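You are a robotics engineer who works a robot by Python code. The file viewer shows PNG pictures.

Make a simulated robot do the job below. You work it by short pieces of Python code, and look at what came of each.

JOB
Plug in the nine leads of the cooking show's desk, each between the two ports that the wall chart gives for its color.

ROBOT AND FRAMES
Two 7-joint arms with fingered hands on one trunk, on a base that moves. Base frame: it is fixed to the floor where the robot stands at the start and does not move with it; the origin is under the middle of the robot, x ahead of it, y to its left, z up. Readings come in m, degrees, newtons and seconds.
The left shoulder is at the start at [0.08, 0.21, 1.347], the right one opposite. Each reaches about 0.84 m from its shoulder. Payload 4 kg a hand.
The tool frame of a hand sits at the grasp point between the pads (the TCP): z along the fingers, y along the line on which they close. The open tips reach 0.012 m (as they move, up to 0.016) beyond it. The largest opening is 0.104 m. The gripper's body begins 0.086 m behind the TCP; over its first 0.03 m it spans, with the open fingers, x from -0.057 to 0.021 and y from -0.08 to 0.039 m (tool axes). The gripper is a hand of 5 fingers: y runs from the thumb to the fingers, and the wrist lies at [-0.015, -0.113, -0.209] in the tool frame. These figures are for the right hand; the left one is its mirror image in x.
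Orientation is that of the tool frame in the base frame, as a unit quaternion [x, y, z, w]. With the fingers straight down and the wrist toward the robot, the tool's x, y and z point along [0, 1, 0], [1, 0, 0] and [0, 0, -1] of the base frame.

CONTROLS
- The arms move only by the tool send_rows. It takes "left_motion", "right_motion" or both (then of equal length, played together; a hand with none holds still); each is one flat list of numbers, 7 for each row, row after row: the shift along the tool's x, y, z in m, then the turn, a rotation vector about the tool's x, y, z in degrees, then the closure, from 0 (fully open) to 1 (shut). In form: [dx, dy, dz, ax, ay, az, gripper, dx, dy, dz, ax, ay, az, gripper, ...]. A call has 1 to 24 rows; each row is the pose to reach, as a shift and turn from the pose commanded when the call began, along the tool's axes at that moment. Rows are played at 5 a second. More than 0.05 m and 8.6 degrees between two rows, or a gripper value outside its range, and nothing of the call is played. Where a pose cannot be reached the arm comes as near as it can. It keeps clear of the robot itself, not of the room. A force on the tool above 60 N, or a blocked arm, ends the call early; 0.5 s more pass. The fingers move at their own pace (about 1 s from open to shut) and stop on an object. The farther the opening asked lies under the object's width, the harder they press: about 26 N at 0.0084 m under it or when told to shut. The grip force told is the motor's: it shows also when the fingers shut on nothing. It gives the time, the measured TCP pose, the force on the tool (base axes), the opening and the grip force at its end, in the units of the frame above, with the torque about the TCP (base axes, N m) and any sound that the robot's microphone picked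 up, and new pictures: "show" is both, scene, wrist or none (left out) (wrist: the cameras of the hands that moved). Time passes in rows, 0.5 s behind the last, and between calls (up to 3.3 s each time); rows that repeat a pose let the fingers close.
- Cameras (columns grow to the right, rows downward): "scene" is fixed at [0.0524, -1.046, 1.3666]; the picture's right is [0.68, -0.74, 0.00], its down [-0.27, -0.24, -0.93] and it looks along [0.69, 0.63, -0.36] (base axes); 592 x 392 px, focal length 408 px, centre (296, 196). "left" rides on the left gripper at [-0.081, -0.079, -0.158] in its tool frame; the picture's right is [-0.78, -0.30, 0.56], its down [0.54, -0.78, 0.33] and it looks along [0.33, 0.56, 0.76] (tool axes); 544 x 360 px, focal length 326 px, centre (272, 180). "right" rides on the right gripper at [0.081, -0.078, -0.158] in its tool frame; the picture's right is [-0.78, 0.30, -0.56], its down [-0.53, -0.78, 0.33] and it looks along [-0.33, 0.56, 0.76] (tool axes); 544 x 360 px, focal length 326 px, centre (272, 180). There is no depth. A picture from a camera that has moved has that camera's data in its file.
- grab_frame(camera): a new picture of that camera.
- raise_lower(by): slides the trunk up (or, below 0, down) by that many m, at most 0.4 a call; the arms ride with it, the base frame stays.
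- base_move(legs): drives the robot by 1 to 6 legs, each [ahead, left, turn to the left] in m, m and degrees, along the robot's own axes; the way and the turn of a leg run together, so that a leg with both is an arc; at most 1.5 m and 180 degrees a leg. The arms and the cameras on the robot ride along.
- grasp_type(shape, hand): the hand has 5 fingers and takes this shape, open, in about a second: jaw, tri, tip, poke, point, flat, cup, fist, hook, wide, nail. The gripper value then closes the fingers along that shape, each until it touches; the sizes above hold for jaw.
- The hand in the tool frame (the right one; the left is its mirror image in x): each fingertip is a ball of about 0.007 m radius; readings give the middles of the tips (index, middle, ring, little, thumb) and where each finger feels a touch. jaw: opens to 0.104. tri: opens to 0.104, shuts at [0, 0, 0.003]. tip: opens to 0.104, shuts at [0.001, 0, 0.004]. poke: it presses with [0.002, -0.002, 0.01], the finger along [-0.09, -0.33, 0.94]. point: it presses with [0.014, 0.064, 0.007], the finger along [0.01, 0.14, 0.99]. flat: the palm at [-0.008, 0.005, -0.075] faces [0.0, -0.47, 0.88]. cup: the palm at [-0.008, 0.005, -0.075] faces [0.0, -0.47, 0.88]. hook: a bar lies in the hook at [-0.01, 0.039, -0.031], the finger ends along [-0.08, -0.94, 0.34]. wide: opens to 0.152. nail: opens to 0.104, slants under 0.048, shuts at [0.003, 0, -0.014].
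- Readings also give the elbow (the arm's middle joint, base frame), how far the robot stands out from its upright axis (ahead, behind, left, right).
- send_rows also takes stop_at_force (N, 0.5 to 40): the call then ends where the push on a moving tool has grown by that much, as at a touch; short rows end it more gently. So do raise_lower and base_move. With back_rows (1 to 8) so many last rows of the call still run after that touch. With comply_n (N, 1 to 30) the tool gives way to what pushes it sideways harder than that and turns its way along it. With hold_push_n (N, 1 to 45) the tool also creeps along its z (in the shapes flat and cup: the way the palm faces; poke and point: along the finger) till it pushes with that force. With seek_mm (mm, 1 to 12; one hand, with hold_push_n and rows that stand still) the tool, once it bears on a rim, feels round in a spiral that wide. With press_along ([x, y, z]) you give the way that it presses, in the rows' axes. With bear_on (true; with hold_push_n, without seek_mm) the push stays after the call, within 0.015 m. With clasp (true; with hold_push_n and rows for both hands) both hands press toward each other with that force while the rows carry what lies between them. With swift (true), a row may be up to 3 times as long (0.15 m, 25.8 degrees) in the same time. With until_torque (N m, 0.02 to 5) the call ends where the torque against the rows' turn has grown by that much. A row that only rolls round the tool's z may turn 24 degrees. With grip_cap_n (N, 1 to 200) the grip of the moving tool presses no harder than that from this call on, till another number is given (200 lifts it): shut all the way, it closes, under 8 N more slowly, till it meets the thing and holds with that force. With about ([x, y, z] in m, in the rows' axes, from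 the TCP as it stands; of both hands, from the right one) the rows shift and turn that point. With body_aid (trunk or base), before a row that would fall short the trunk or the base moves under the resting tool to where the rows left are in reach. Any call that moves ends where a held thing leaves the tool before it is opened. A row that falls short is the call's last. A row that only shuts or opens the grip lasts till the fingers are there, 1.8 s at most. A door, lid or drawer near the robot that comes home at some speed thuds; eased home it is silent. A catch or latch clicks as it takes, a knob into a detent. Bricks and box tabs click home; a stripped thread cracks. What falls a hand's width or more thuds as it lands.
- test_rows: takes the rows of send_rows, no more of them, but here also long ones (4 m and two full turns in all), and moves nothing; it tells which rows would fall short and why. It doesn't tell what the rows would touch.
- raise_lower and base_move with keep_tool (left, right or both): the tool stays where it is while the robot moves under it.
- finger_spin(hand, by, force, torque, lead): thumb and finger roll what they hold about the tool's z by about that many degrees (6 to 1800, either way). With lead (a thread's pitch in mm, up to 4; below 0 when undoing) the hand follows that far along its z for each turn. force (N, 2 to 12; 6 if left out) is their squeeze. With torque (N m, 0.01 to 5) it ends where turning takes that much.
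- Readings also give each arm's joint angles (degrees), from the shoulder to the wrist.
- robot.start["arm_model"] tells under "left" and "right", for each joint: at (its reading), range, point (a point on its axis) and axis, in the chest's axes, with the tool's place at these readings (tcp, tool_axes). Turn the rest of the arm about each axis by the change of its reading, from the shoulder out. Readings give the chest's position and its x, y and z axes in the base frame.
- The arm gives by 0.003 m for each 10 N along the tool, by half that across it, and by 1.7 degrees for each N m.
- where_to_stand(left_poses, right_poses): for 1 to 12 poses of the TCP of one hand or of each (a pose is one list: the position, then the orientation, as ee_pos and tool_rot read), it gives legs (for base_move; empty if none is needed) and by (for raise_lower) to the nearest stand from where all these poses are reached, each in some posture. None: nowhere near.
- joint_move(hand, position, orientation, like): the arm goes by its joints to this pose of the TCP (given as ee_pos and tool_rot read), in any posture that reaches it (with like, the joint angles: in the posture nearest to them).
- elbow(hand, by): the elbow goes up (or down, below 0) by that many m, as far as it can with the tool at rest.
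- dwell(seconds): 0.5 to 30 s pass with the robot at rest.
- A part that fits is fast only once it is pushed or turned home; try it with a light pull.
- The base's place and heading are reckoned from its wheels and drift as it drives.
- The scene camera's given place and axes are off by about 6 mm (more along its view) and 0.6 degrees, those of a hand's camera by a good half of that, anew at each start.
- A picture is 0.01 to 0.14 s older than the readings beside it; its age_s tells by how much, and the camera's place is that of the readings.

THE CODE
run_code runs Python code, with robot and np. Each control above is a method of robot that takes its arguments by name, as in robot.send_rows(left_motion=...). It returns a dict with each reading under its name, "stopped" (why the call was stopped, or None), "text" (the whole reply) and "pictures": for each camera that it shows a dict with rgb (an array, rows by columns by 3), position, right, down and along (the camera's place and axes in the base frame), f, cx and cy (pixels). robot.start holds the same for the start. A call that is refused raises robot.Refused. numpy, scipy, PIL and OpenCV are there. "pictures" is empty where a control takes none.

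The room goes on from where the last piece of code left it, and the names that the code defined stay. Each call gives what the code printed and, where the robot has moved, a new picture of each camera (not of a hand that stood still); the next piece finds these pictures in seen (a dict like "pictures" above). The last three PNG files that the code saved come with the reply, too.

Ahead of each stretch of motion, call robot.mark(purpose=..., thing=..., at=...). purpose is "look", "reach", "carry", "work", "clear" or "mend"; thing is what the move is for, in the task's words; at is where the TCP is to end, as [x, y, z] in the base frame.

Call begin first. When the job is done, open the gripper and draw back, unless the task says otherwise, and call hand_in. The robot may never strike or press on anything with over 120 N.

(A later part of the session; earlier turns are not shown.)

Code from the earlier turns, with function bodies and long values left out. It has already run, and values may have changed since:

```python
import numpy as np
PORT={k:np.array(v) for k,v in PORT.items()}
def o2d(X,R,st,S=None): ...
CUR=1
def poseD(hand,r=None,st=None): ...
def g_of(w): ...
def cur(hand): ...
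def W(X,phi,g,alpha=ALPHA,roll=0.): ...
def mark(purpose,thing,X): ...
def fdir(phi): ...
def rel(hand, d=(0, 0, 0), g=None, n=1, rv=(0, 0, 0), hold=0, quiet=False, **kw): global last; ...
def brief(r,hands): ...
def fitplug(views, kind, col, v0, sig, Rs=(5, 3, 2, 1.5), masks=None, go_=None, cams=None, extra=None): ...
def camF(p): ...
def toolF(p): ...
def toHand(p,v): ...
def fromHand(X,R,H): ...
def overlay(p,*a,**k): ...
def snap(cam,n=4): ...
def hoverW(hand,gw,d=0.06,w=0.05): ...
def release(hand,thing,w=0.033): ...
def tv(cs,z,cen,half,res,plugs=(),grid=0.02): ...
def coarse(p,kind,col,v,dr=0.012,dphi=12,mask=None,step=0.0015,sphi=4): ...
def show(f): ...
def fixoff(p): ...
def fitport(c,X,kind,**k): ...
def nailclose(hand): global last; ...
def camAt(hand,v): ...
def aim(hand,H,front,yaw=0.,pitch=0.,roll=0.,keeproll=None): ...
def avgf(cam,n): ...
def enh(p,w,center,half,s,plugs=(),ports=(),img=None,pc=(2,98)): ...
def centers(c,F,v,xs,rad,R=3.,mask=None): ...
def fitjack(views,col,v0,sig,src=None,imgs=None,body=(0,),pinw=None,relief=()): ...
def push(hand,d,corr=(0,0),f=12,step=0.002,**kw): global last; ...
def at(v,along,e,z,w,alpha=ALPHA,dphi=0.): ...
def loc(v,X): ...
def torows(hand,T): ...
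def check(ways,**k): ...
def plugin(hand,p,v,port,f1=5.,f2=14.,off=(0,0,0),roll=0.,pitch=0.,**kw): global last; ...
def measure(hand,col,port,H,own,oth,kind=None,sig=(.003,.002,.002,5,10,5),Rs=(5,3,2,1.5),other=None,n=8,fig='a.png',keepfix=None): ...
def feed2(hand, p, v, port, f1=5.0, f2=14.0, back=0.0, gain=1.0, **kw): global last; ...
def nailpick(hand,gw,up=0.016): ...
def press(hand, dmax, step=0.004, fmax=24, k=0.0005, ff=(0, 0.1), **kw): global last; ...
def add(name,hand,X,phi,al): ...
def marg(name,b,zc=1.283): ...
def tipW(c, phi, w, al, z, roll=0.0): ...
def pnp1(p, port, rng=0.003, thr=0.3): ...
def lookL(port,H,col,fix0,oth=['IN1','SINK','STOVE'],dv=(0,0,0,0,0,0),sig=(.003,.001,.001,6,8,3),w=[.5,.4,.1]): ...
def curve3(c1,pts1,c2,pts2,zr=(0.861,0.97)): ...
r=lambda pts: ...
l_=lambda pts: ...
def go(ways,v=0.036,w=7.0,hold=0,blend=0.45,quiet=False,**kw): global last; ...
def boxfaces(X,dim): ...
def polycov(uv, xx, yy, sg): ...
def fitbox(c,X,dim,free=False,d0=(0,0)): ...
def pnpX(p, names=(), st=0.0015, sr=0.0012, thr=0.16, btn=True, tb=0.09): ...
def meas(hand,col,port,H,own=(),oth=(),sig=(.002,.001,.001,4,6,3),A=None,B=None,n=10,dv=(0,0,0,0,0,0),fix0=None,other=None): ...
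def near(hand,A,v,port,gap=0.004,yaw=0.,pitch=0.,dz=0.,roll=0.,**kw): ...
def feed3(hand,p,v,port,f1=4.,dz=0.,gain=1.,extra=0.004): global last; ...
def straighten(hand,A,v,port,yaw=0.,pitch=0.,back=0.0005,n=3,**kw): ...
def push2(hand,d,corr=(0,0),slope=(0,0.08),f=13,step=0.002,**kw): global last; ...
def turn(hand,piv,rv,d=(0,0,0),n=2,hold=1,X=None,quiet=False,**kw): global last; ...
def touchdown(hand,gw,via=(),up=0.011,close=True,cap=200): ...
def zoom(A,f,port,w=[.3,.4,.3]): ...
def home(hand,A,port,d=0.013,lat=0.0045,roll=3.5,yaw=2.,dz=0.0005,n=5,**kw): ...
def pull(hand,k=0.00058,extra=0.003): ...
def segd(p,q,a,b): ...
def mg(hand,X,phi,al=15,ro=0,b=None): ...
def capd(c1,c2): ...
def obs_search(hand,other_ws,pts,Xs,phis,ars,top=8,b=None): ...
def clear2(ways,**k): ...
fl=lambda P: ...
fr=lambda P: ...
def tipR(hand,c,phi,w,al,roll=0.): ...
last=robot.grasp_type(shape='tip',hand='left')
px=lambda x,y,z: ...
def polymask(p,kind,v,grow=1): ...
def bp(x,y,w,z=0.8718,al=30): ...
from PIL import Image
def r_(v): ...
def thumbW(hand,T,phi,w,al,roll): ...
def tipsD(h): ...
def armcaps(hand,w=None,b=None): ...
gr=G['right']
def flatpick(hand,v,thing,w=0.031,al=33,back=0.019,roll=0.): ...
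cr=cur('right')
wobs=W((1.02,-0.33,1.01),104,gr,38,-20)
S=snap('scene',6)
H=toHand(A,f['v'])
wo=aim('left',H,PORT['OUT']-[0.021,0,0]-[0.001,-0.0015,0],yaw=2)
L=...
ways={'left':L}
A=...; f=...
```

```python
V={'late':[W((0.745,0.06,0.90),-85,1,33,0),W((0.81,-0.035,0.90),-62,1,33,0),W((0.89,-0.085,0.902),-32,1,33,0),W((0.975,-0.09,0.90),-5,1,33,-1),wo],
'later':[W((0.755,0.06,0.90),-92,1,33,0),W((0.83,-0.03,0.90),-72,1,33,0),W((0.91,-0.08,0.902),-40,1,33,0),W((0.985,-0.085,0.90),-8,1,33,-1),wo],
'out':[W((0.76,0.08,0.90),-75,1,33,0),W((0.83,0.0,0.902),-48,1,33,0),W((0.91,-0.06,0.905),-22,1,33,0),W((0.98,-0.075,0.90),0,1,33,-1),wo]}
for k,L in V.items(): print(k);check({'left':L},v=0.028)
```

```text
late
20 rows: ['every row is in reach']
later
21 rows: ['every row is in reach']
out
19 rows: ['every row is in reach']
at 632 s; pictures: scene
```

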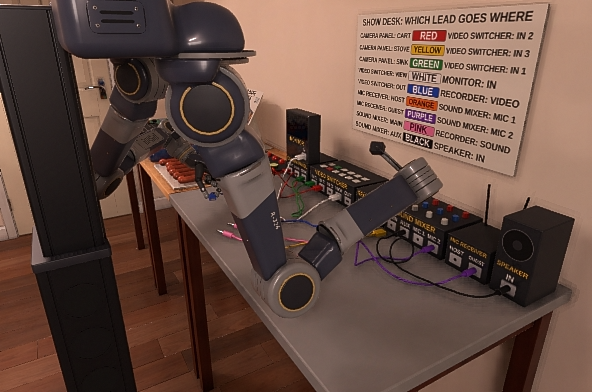

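```python
go({'left':V['late']},v=0.028,hold=1,grip_cap_n=200);tipsD('left')
A,B,f=meas('left','blue','OUT',H,own=['OUT','IN3','SOUND'],oth=['OUT','SOUND','IN3'])
```

```text
left [ 1.0409 -0.0622  0.8897  0.6316 31.2666 -4.2802] F [ 0.2  0.4 -0.3] M [0.   0.   0.01] open 0.0128 grip 25.7 q [ 11.  30. -44.  75. -23. -92. 130.]
  t 637.2  {'left_touch': [[-0.0012, 0.0091, 0.0043], None, None, None, [-0.0024, -0.0123, 0.0033]]}
  tip 0 [ 1.0436 -0.0502  0.8861] touch [ 1.0441 -0.0533  0.886 ] [ 0.5 -3.1 -0.1]
  tip 4 [ 1.0447 -0.0779  0.8898] touch [ 1.0448 -0.0745  0.889 ] [ 0.1  3.4 -0.7]
pnpX left ['OUT', 'IN3', (0, 2), (0, 3), (0, 4), (1, 3), (1, 4)] fix [ 1.7 -1.9 -0.3] [-0.01  0.05 -0.02] res [0.12 0.44 0.4  0.42 0.63 0.13 0.09]
pnpX right ['OUT', 'SOUND'] fix [ 0.6 -1.7  0.1] [-0.01 -0.01 -0.01] res [0.04 0.06]
[ 1.0624 -0.0649  0.8838  3.9592 -0.0166 -2.332 ] med 0.19 n 129 bias [-0.34 -0.24] sd [0.1 0.2 0.5] [0.5 1.4 2.1]
pred [ 1.0624 -0.0657  0.885   1.6823 -0.1541 -0.2458]  tip-port mm [-13.6   3.7  -0.3]
at 637 s; pictures: scene, left, a.png
```

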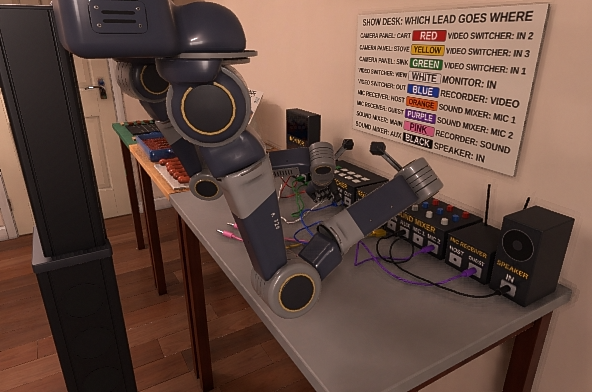

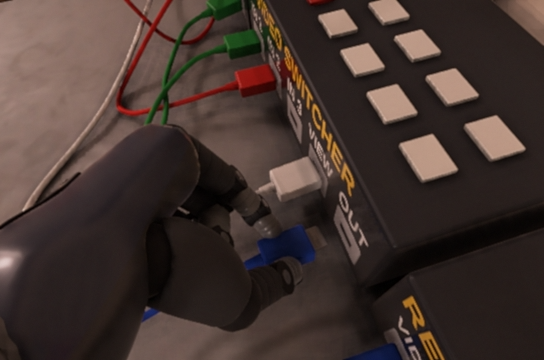

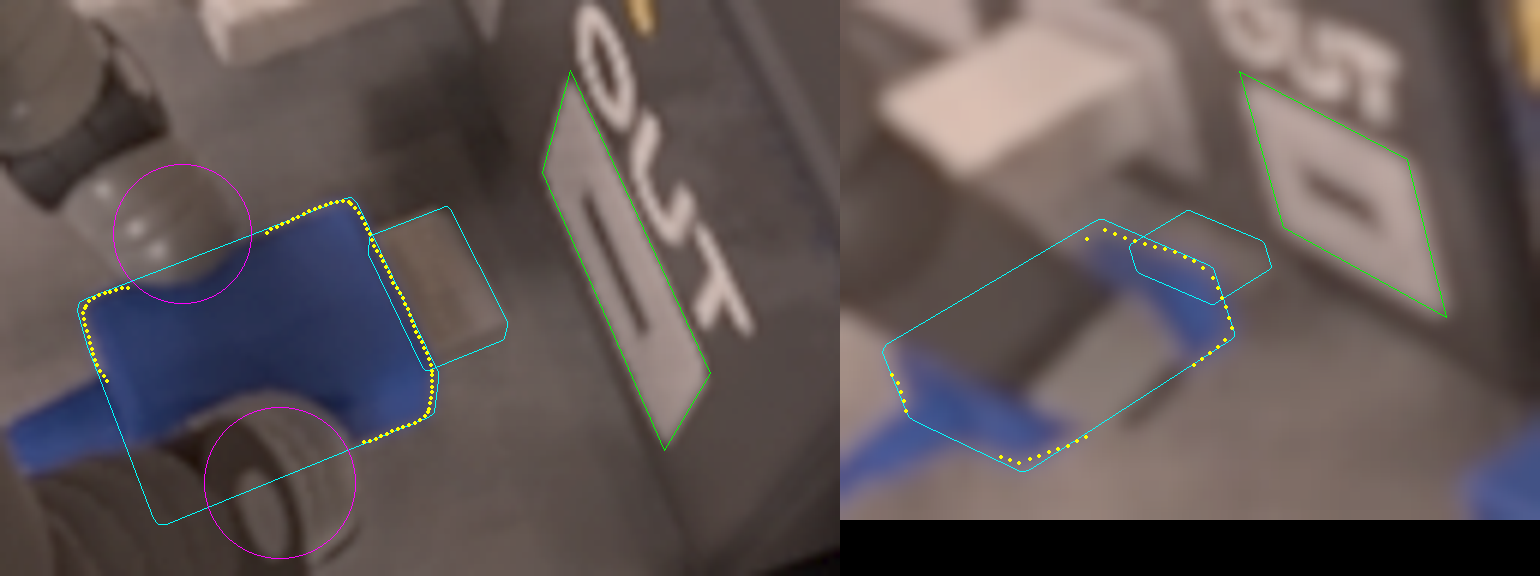

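```python
mark('work','blue plug into VIDEO SWITCHER: OUT',wo+[0.02,0,0,0,0,0,0])
H=near('left',A,f['v'],'OUT',gap=0.004,yaw=2,roll=-0.5,dz=0.0005)
A,B,f=meas('left','blue','OUT',H,own=['OUT','IN3'],oth=['OUT','SOUND','IN3'],fix0=A['fix'])
```

```text
left [ 1.0505 -0.0651  0.8915 -1.3647 31.4543 -2.3709] F [-0.4 -0.5 -0.5] M [ 0.04 -0.02 -0.02] open 0.0123 grip 26.1 q [ 10.  31. -44.  73. -24. -91. 130.]
  t 638.3  {'left_touch': [[-0.0008, 0.0089, 0.0049], None, None, None, [-0.0026, -0.0121, 0.0027]]}
pnpX left ['OUT', 'IN3', (0, 2), (0, 3), (0, 4), (1, 2), (1, 3), (1, 4)] fix [ 1.1 -1.3  0.2] [-0.01  0.05 -0.03] res [0.09 0.23 0.36 0.34 0.46 0.3  0.1  0.2 ]
pnpX right ['OUT', 'SOUND'] fix [ 1.  -1.5 -0.3] [-0.02 -0.01 -0.01] res [0.03 0.04]
[ 1.0721 -0.0689  0.8841  1.713  -0.5075 -1.4732] med 0.19 n 119 bias [-0.25 -0.13] sd [0.2 0.2 0.5] [0.8 1.7 2.3]
pred [ 1.0726 -0.069   0.8849  2.1678  0.3048 -0.3035]  tip-port mm [-3.9 -0.6 -0.1]
at 638 s; pictures: scene, left, a.png
```

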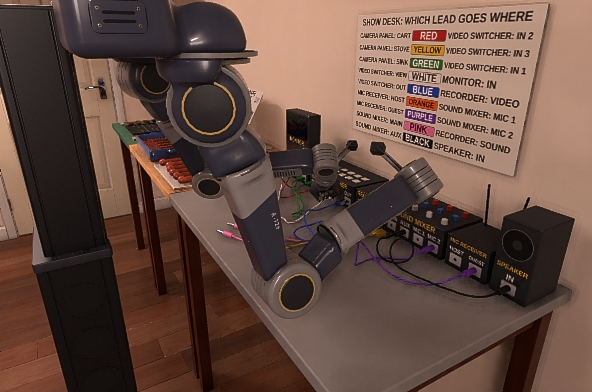

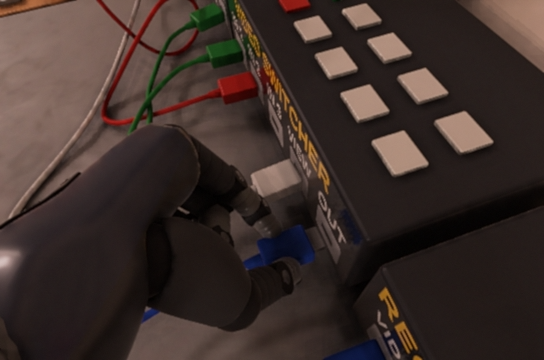

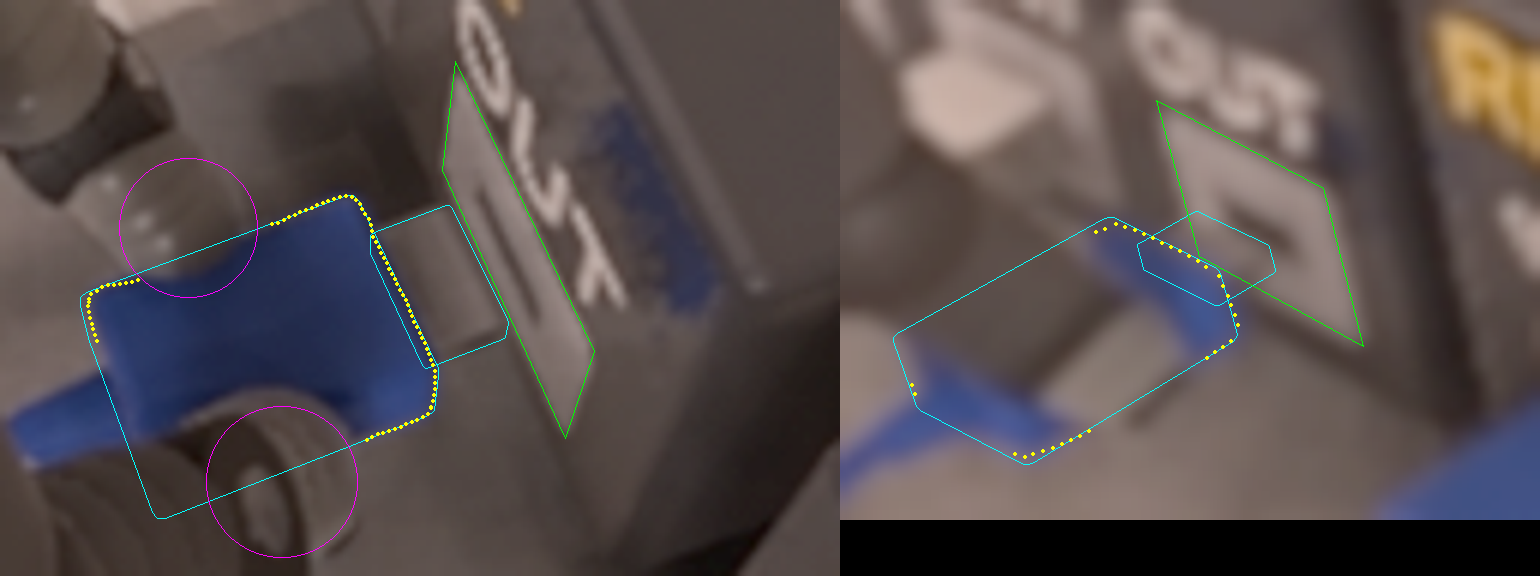

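```python
v=f['v'].copy();v[1]-=0.0003
H=toHand(A,f['v']);feed3('left',A,v,'OUT',f1=3.5,dz=0.0003)
A,B,f=meas('left','blue','OUT',H,own=['IN3'],oth=['SOUND','IN3'],fix0=A['fix'])
```

```text
left [ 1.0573 -0.0634  0.8914 -1.222  31.5473 -2.2747] F [-2.8  1.3  1.4] M [0.01 0.02 0.01] open 0.012 grip 26.3 q [  9.  32. -44.  71. -23. -90. 130.]
  t 640.0 stopped in row 6 (left hand): the force on the tool changed by as much as was asked; the commanded pose now lies on the row's line, as far along as the tool got {'left_touch': [[-0.001, 0.0093, 0.0039], None, None, None, [0.0014, -0.013, 0.0039]]}
pnpX left ['IN3', (0, 2), (0, 3), (0, 4), (1, 2), (1, 3), (1, 4)] fix [ 0.7 -1.9  0.3] [-0.04  0.03  0.02] res [0.43 0.21 0.24 0.48 0.27 0.05 0.22]
pnpX right ['SOUND'] fix [ 1.  -1.4 -0.2] [-0.01 -0.01 -0.01] res [0.03]
[ 1.0769 -0.069   0.8828 -9.8356 -0.1347 -0.2405] med 0.21 n 128 bias [-0.2  -0.09] sd [0.2 0.2 0.4] [0.8 1.8 2.3]
pred [ 1.079  -0.066   0.8844  1.7082 -0.4181 -1.4538]  tip-port mm [ 0.8 -2.5 -1.3]
at 640 s; pictures: scene, left, a.png
```

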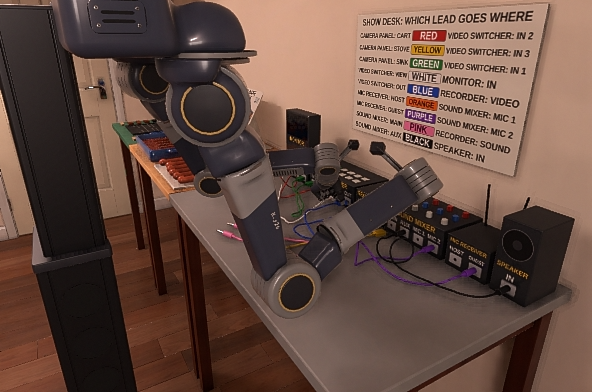

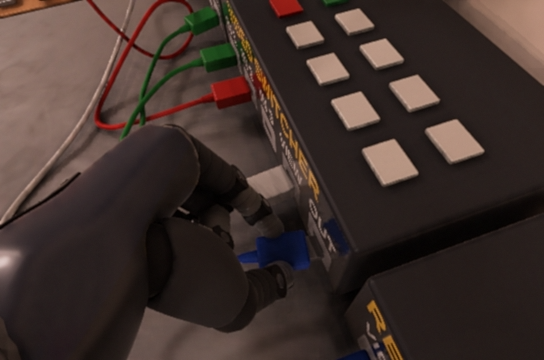

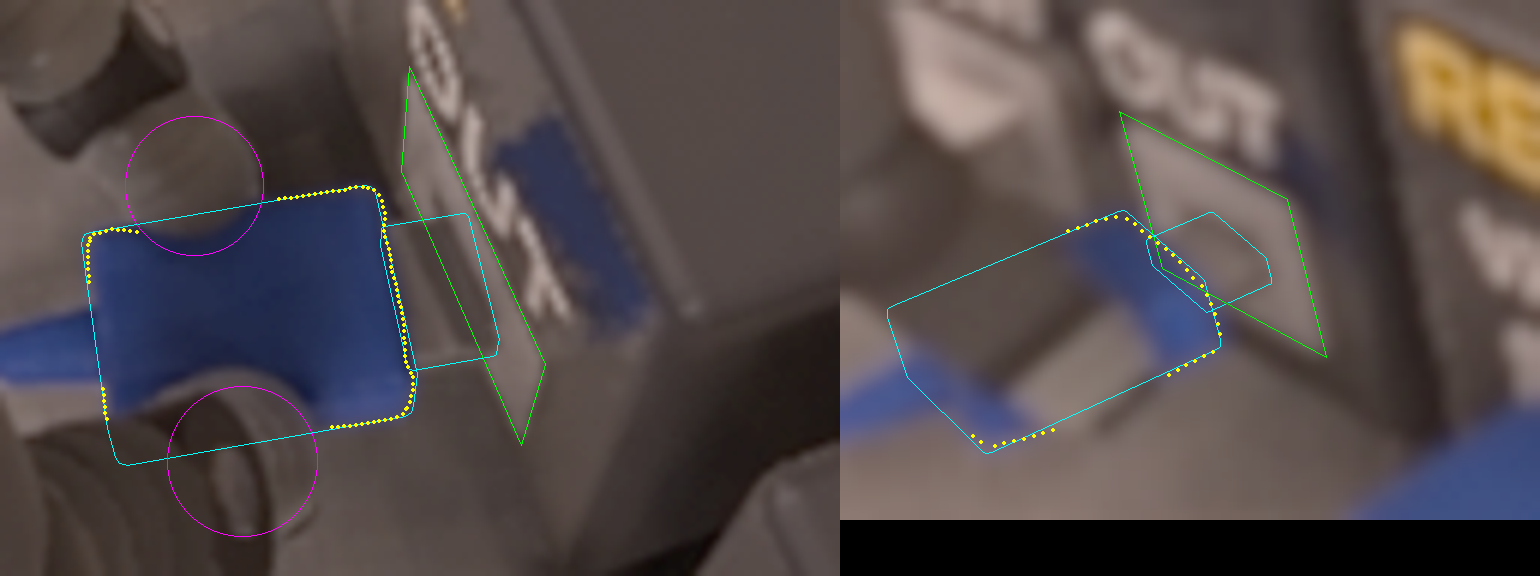

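```python
H2=toHand(A,f['v'])
rel('left',(-0.0055,-0.0008,0.0008),n=2,hold=1)
A,B,f=meas('left','blue','OUT',H,own=['OUT','IN3'],oth=['OUT','SOUND','IN3'],fix0=A['fix'],dv=(0,0,0,-2,0,0),sig=(.002,.0015,.001,6,6,3))
```

```text
left [ 1.0541 -0.0656  0.8915 -1.4395 31.5414 -2.2125] F [ 0.6 -0.1 -0.9] M [-0.03  0.01 -0.02] open 0.0119 grip 25.9 q [ 10.  32. -44.  72. -24. -90. 130.]
  t 640.7  {'left_touch': [[-0.0006, 0.0074, 0.0038], None, None, None, [-0.0029, -0.0131, 0.0029]]}
pnpX left ['IN3', (0, 2), (0, 3), (0, 4), (1, 2), (1, 3), (1, 4)] fix [ 1.1 -2.3  0.7] [-0.02  0.03  0.01] res [0.54 0.17 0.21 0.42 0.22 0.07 0.08]
pnpX right ['SOUND'] fix [ 1.  -1.5 -0.2] [-0.01 -0.01 -0.01] res [0.03]
[ 1.0761 -0.0689  0.8847  3.813   1.3021 -2.6309] med 0.19 n 121 bias [-0.17 -0.2 ] sd [0.1 0.2 0.5] [0.6 1.4 2.2]
pred [ 1.075  -0.069   0.8844 -0.3982 -0.4103 -1.5309]  tip-port mm [ 0.1 -0.3  0.8]
at 641 s; pictures: scene, left, a.png
```

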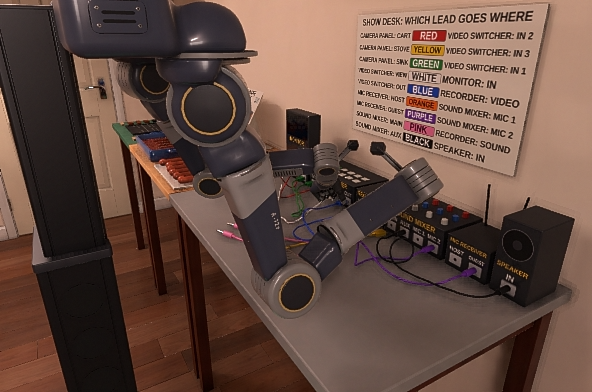

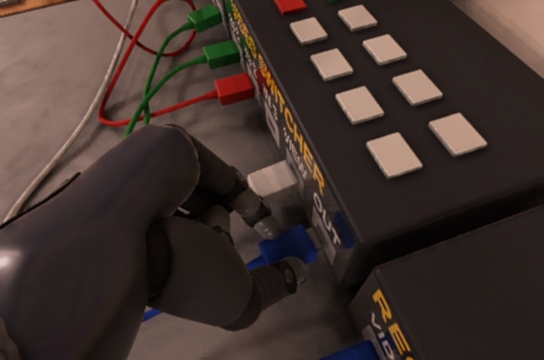

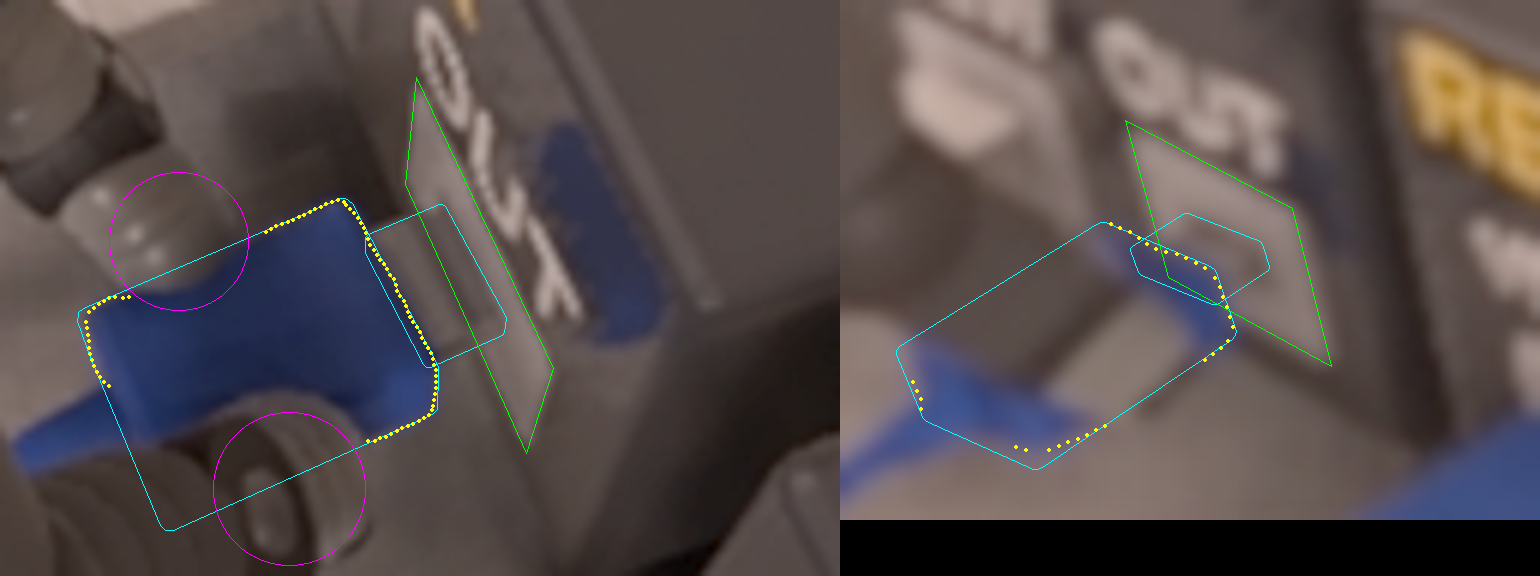

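```python
H=toHand(A,f['v'])
X,R=poseD('left');pts=[(0.0005,0.0004,0),(0.0025,0.0004,0),(0.0045,0.0002,0),(0.0065,0,0),(0.0085,-0.0003,0)]
last=robot.send_rows(left_motion=[float(a) for q in pts for a in [*(R.T@q),0,0,0,1]],stop_at_force=3.5);brief(last,['left'])
A,B,f=meas('left','blue','OUT',H,own=['IN3'],oth=['SOUND','IN3'],fix0=A['fix'],dv=(-0.001,0,0,-3,0,0),sig=(.002,.0015,.001,6,6,3))
```

```text
left [ 1.0555 -0.0643  0.8925 -1.2503 31.6746 -2.3648] F [-0.5  0.6 -0.4] M [-0.    0.05  0.  ] open 0.0119 grip 25.8 q [  9.  32. -43.  72. -23. -90. 130.]
  t 642.2 stopped in row 4 (left hand): the force on the tool changed by as much as was asked; the commanded pose now lies on the row's line, as far along as the tool got {'left_touch': [[-0.0014, 0.0076, 0.0036], None, None, None, [-0.0019, -0.0126, 0.0029]]}
pnpX left ['IN3', (0, 2), (0, 3), (0, 4), (1, 2), (1, 3), (1, 4)] fix [ 2.2 -2.4  0.7] [-0.02  0.03  0.  ] res [0.46 0.18 0.26 0.35 0.22 0.07 0.11]
pnpX right ['SOUND'] fix [ 1.  -1.4 -0.2] [-0.01 -0.01 -0.01] res [0.03]
[ 1.0777 -0.0676  0.8848  2.1634  0.9156 -2.9247] med 0.21 n 123 bias [-0.21 -0.18] sd [0.1 0.2 0.5] [0.5 1.5 2.2]
pred [ 1.0776 -0.0674  0.8855  1.029   1.2767 -2.5769]  tip-port mm [1.7 0.7 0.8]
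at 642 s; pictures: scene, a.png
```

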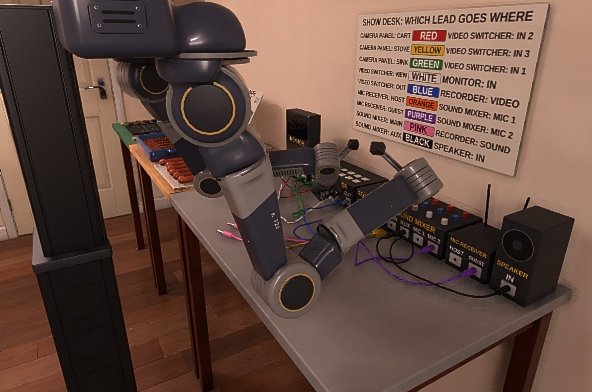

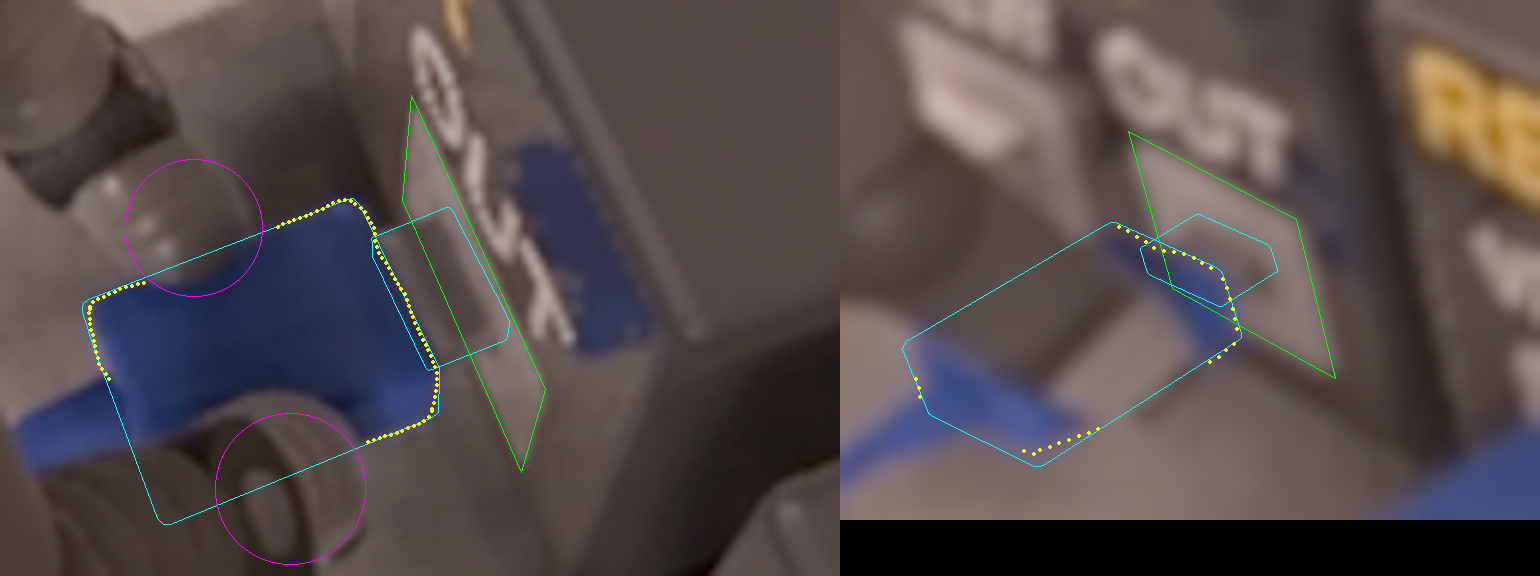

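```python
home('left',A,'OUT',roll=1.0,dz=-0.0004,lat=0.005);tipsD('left');print(last.get('heard'))
A,B,f=meas('left','blue','OUT',toHand(A,f['v']),own=['IN3'],oth=['SOUND','IN3'],fix0=A['fix'],sig=(.004,.002,.0015,6,6,4))
```

```text
left [ 1.0617 -0.0653  0.8932  1.4718 30.7879 -3.1292] F [-16.5   7.1   2.6] M [0.11 0.04 0.12] open 0.012 grip 26.1 q [  6.  35. -42.  67. -22. -92. 132.]
  t 643.5  {'left_touch': [[-0.0001, 0.0092, 0.0039], None, None, None, [0.0013, -0.0119, 0.0017]]}
  tip 0 [ 1.0641 -0.0527  0.8891] touch [ 1.0636 -0.0562  0.8894] [-0.5 -3.5  0.3]
  tip 4 [ 1.062  -0.0816  0.8908] touch [ 1.0618 -0.0773  0.8917] [-0.2  4.3  0.9]
None
pnpX left ['IN3', (0, 2), (0, 3), (0, 4), (1, 2), (1, 3), (1, 4)] fix [ 1.9 -1.1  1.1] [-0.02  0.02  0.02] res [0.37 0.21 0.2  0.35 0.15 0.04 0.18]
pnpX right ['SOUND'] fix [ 2.  -1.4  0.1] [-0.01 -0.01 -0.02] res [0.03]
[ 1.0804 -0.0676  0.884  -0.8377 -0.7993 -3.6145] med 0.22 n 118 bias [-0.24 -0.26] sd [0.1 0.2 0.6] [0.7 1.6 2.7]
pred [ 1.0837 -0.0677  0.8854  4.7747  0.0877 -3.7268]  tip-port mm [ 4.4  0.3 -0.2]
at 644 s; pictures: scene, left, a.png
```

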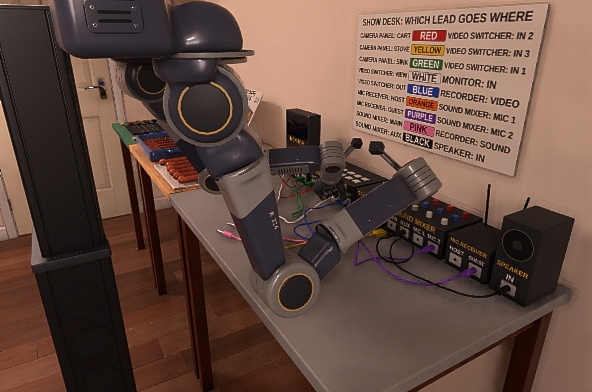

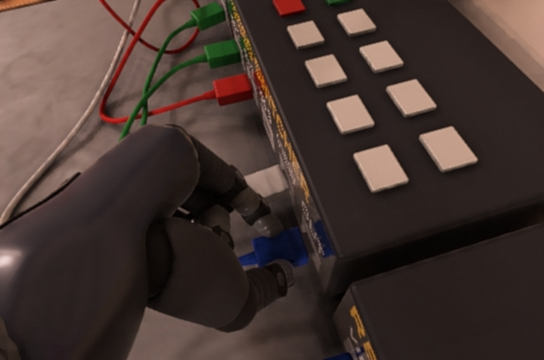

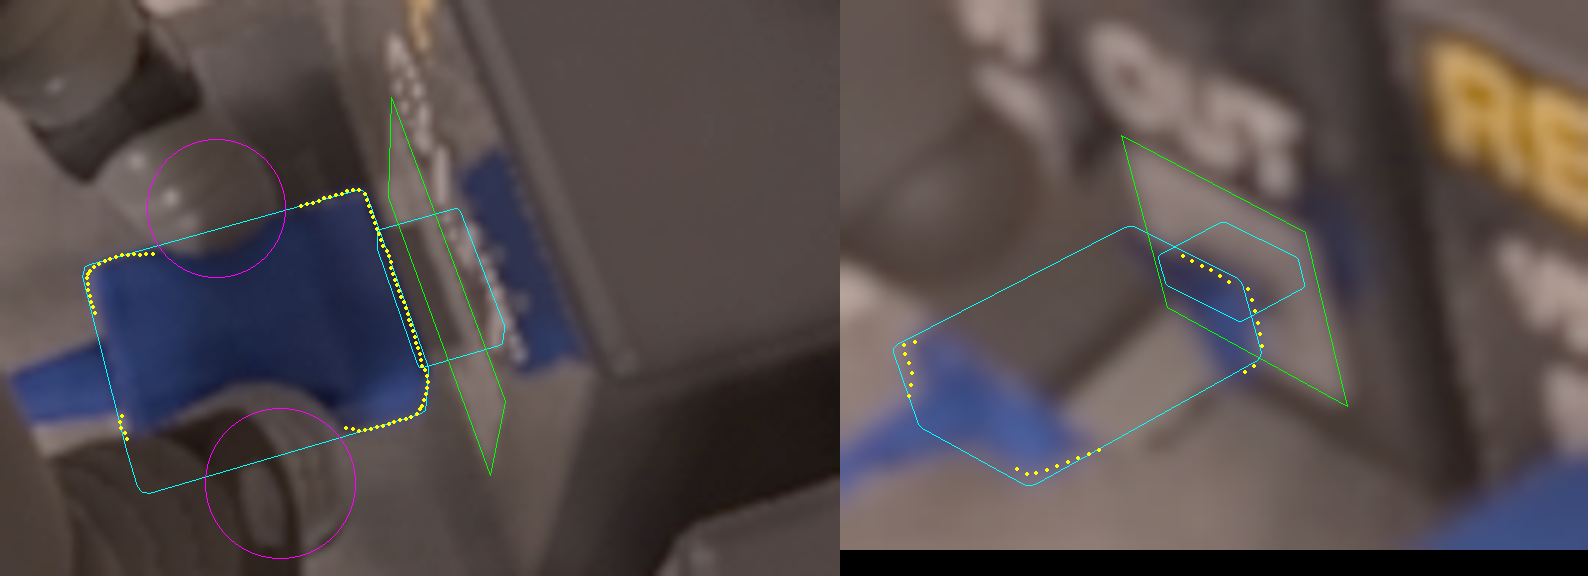

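```python
turn('left',PORT['OUT'],(2,0,0),(0.0035,0.0010,0.0008),n=2,hold=0,X=toolF(A)[0]);print(last.get('heard'))
A,B,f=meas('left','blue','OUT',toHand(A,f['v']),own=['IN3'],oth=['SOUND','IN3'],fix0=A['fix'],sig=(.004,.002,.0015,6,6,4))
```

```text
left [ 1.0663 -0.0665  0.8932  1.2359 31.0177 -1.3494] F [-14.9   5.2   1.9] M [0.06 0.05 0.12] open 0.0119 grip 26.3 q [  6.  36. -42.  66. -22. -92. 132.]
  t 644.3  {'left_touch': [[0.0001, 0.0087, 0.0043], None, None, None, [0.002, -0.0125, 0.0028]], 'heard': 'snap'}
snap
pnpX left ['IN3', (0, 2), (0, 3), (0, 4), (1, 2), (1, 3), (1, 4)] fix [ 0.8 -1.8  1.5] [-0.01  0.02  0.02] res [0.5  0.17 0.23 0.4  0.17 0.07 0.17]
pnpX right ['SOUND'] fix [ 2.  -1.5  0. ] [-0.01 -0.01 -0.02] res [0.03]
[ 1.0842 -0.0677  0.8839 -0.1979 -0.7253 -2.2396] med 0.3 n 94 bias [-0.36 -0.21] sd [0.2 0.3 0.6] [0.9 1.8 3.1]
pred [ 1.0842 -0.0679  0.8841 -1.033  -0.5769 -1.874 ]  tip-port mm [ 8.2  0.3 -0.4]
at 644 s; pictures: scene, left, a.png
```

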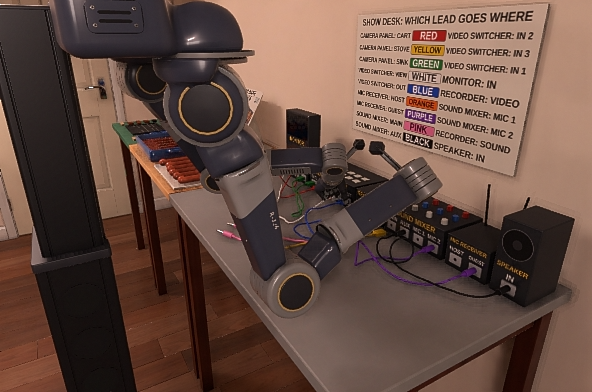

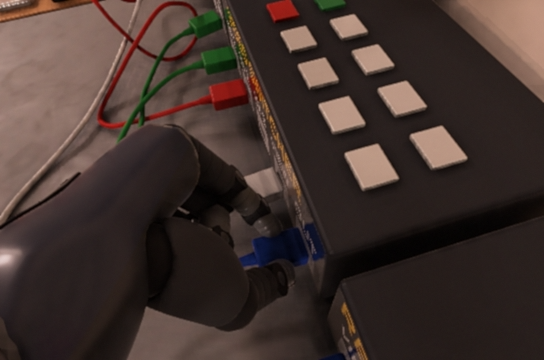

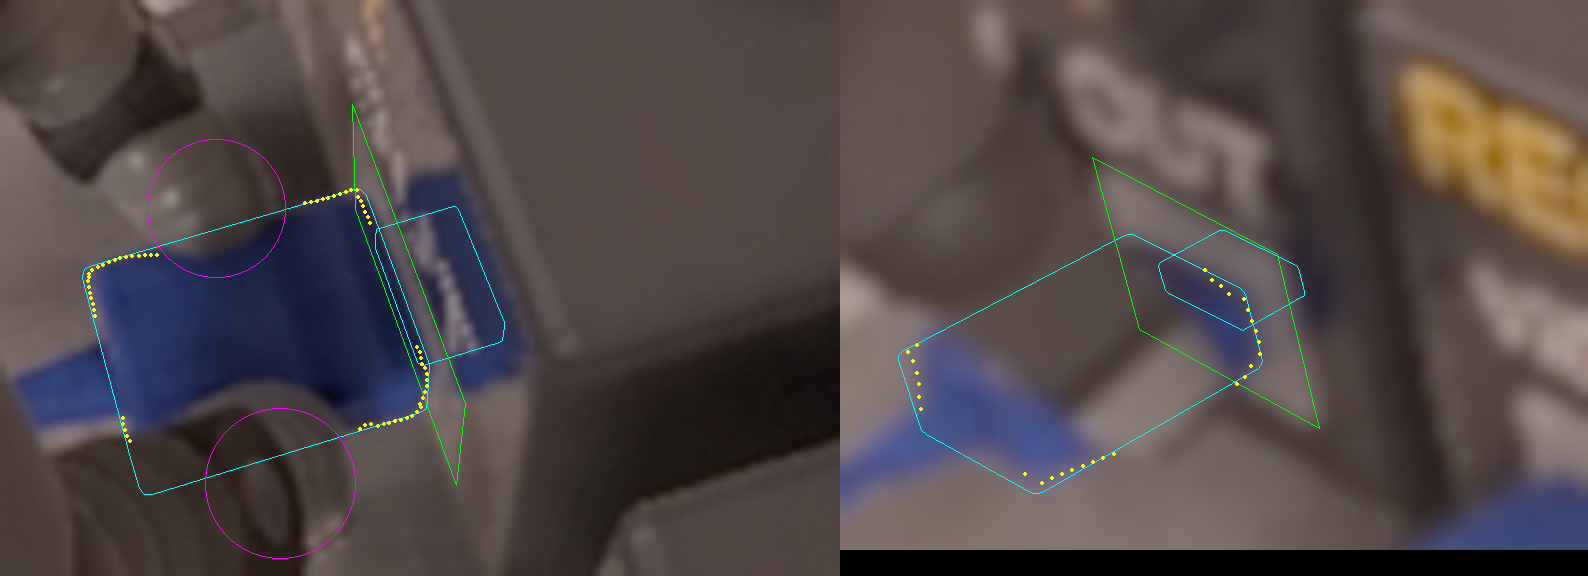

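```python
ok=pull('left');print(ok)
if ok: release('left','blue plug',0.030)
B=snap('right',8);pnpX(B,['SOUND','MAIN'],thr=0.2,btn=False)
Y=[]
for v in ([1.045,-0.21,0.8668,-12,0,0],[1.05,-0.255,0.8668,0,0,0]):
    v0=coarse(B,'h','yellow',np.array(v),dr=0.012);f=fitplug([B],'h','yellow',v0,(.004,.004,.0005,6,2,4));show(f);Y.append(f['v'])
overlay(B,[('h',v) for v in Y],center=(Y[0][:3]+Y[1][:3])/2-[0.015,0,0],half=(70,50),s=7).save('a.png')
```

```text
pull from -15.0 to [ 3.4  1.9 -4.1] moved mm -4.6 None
True
pnpX right ['SOUND'] fix [ 0.4 -0.2  0.1] [-0. -0. -0.] res [0.01]
[  1.0555  -0.2241   0.8666 -16.0579  -0.4452   0.1204] med 0.1 n 89 bias [-0.34] sd [0.3 0.4 0.5] [1.4 1.6 3.1]
[ 1.0643 -0.2608  0.8667 -5.8548 -0.3937  1.0233] med 0.15 n 93 bias [-0.32] sd [0.3 0.3 0.5] [1.2 1.7 3. ]
at 648 s; pictures: scene, left, a.png
```

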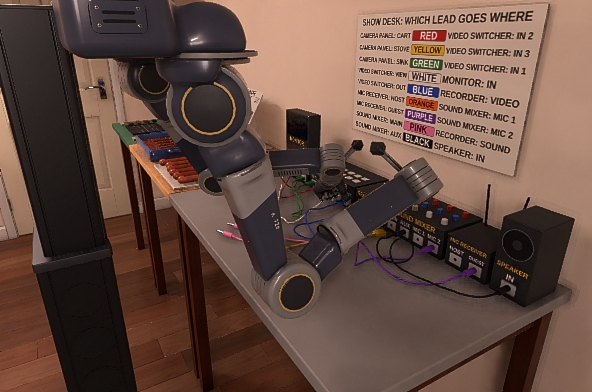

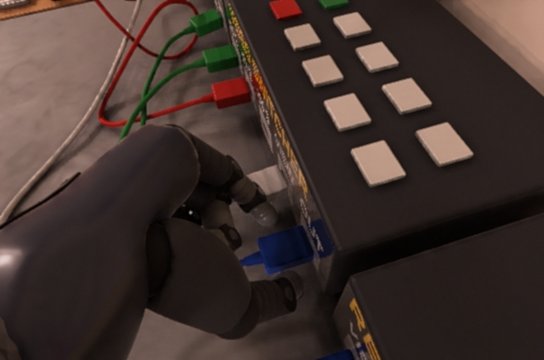

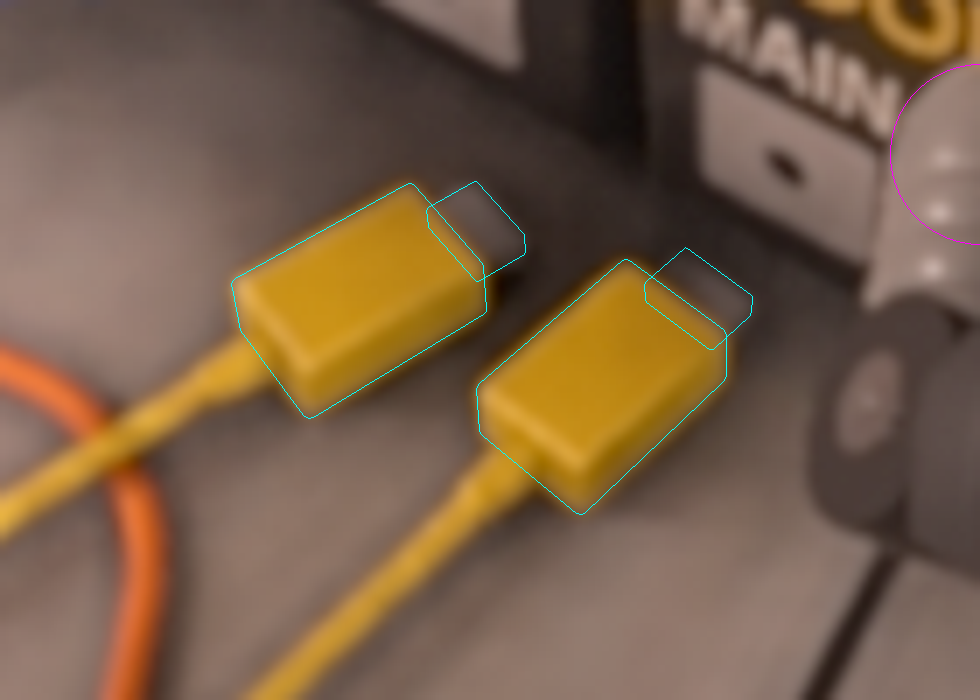

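```python
vY1,vY2=Y
gw=tipW(vY2[:3]-0.019*fdir(vY2[3])+[0,-0.002,0],vY2[3],0.029,33,0.8728);hw=hoverW('left',gw,0.04,0.029)
g0=g_of(0.030);cl=cur('left')
L=[W((1.045,-0.07,0.935),0,g0,33,0),W((1.035,-0.17,0.95),-3,g0,33,0),W((1.036,-0.262,0.93),-6,g0,33,0),hw]
wr=W((0.96,-0.63,1.07),112,gr,34,-12)
ways={'left':L,'right':[W((1.0,-0.50,1.05),108,gr,38,-16),wr,wr+[0,-0.001,0,0,0,0,0]]};print(hw,mg('left',gw[:3],gw[3],33,0));clear2(ways,v=0.03)
if check(ways,v=0.03): print('ok')
```

```text
[ 1.0383 -0.2762  0.9093 -5.8548 33.      0.      0.7212] 35
arm-arm clearance cm [9, 11, 13, 14, 14, 15, 15, 15, 16, 16, 16, 17, 17]
13 rows: ['every row is in reach']
ok
at 648 s; pictures: scene
```

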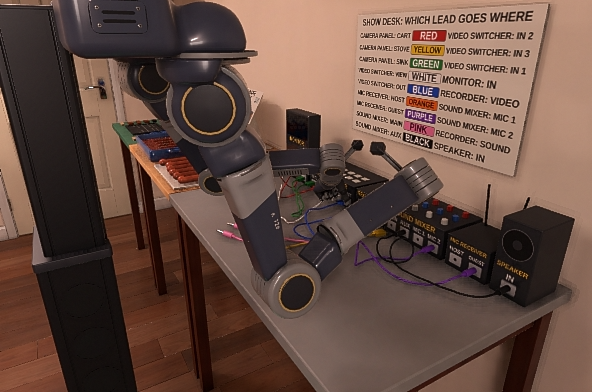

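```python
hw=gw.copy();hw[:3]+=[-0.004,-0.005,0.032]
ways['left']=L[:2]+[W((1.038,-0.255,0.93),-6,g0,33,0),hw]
mark('reach','yellow plug (right one)',gw);go(ways,v=0.03)
A=snap('left',8);B=snap('right',8);pnpX(B,['SOUND','HOST','MIC1'],thr=0.2,btn=False)
Y=[]
for v in (vY1,vY2):
    f=fitplug([A],'h','yellow',coarse(A,'h','yellow',v,dr=0.005,dphi=4),(.003,.003,.0003,4,1,3));show(f);Y.append(f['v'])
overlay(A,[('h',v) for v in Y],center=(Y[0][:3]+Y[1][:3])/2-[0.015,0,0],half=(90,65),s=5).save('a.png')
Image.fromarray(B['rgb']).crop((0,80,300,360)).resize((1050,980),Image.LANCZOS).save('b.png')
```

```text
left [ 1.0383 -0.2663  0.9084 -5.7258 32.8413 -0.0136] F [-0.3  0.7 -0.8] M [ 0.01  0.   -0.01] open 0.0292 grip 0.0 q [-24.  47. -40.  50. -19. -99. 146.]
right [  0.9607  -0.63     1.0703 111.8736  33.8772 -12.1152] F [-0.4 -0.2 -0.3] M [ 0.01  0.04 -0.03] open 0.0222 grip 0.1 q [  51.   49.  -11.   66.   71. -105.  -31.]
  t 651.4  
pnpX right ['SOUND', 'HOST', 'MIC1'] fix [ 1.2 -1.5 -0.6] [-0.02 -0.01 -0.  ] res [0.11 0.15 0.62]
[  1.055   -0.2226   0.8666 -16.5244  -0.6008   0.0702] med 0.12 n 44 bias [-0.28] sd [0.2 0.3 0.3] [1.1 1.  3. ]
[ 1.0641 -0.2592  0.8667 -5.8055 -0.1886 -0.0717] med 0.16 n 130 bias [-0.43] sd [0.1 0.1 0.3] [0.5 0.9 2.5]
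at 651 s; pictures: scene, right, left, a.png, b.png
```

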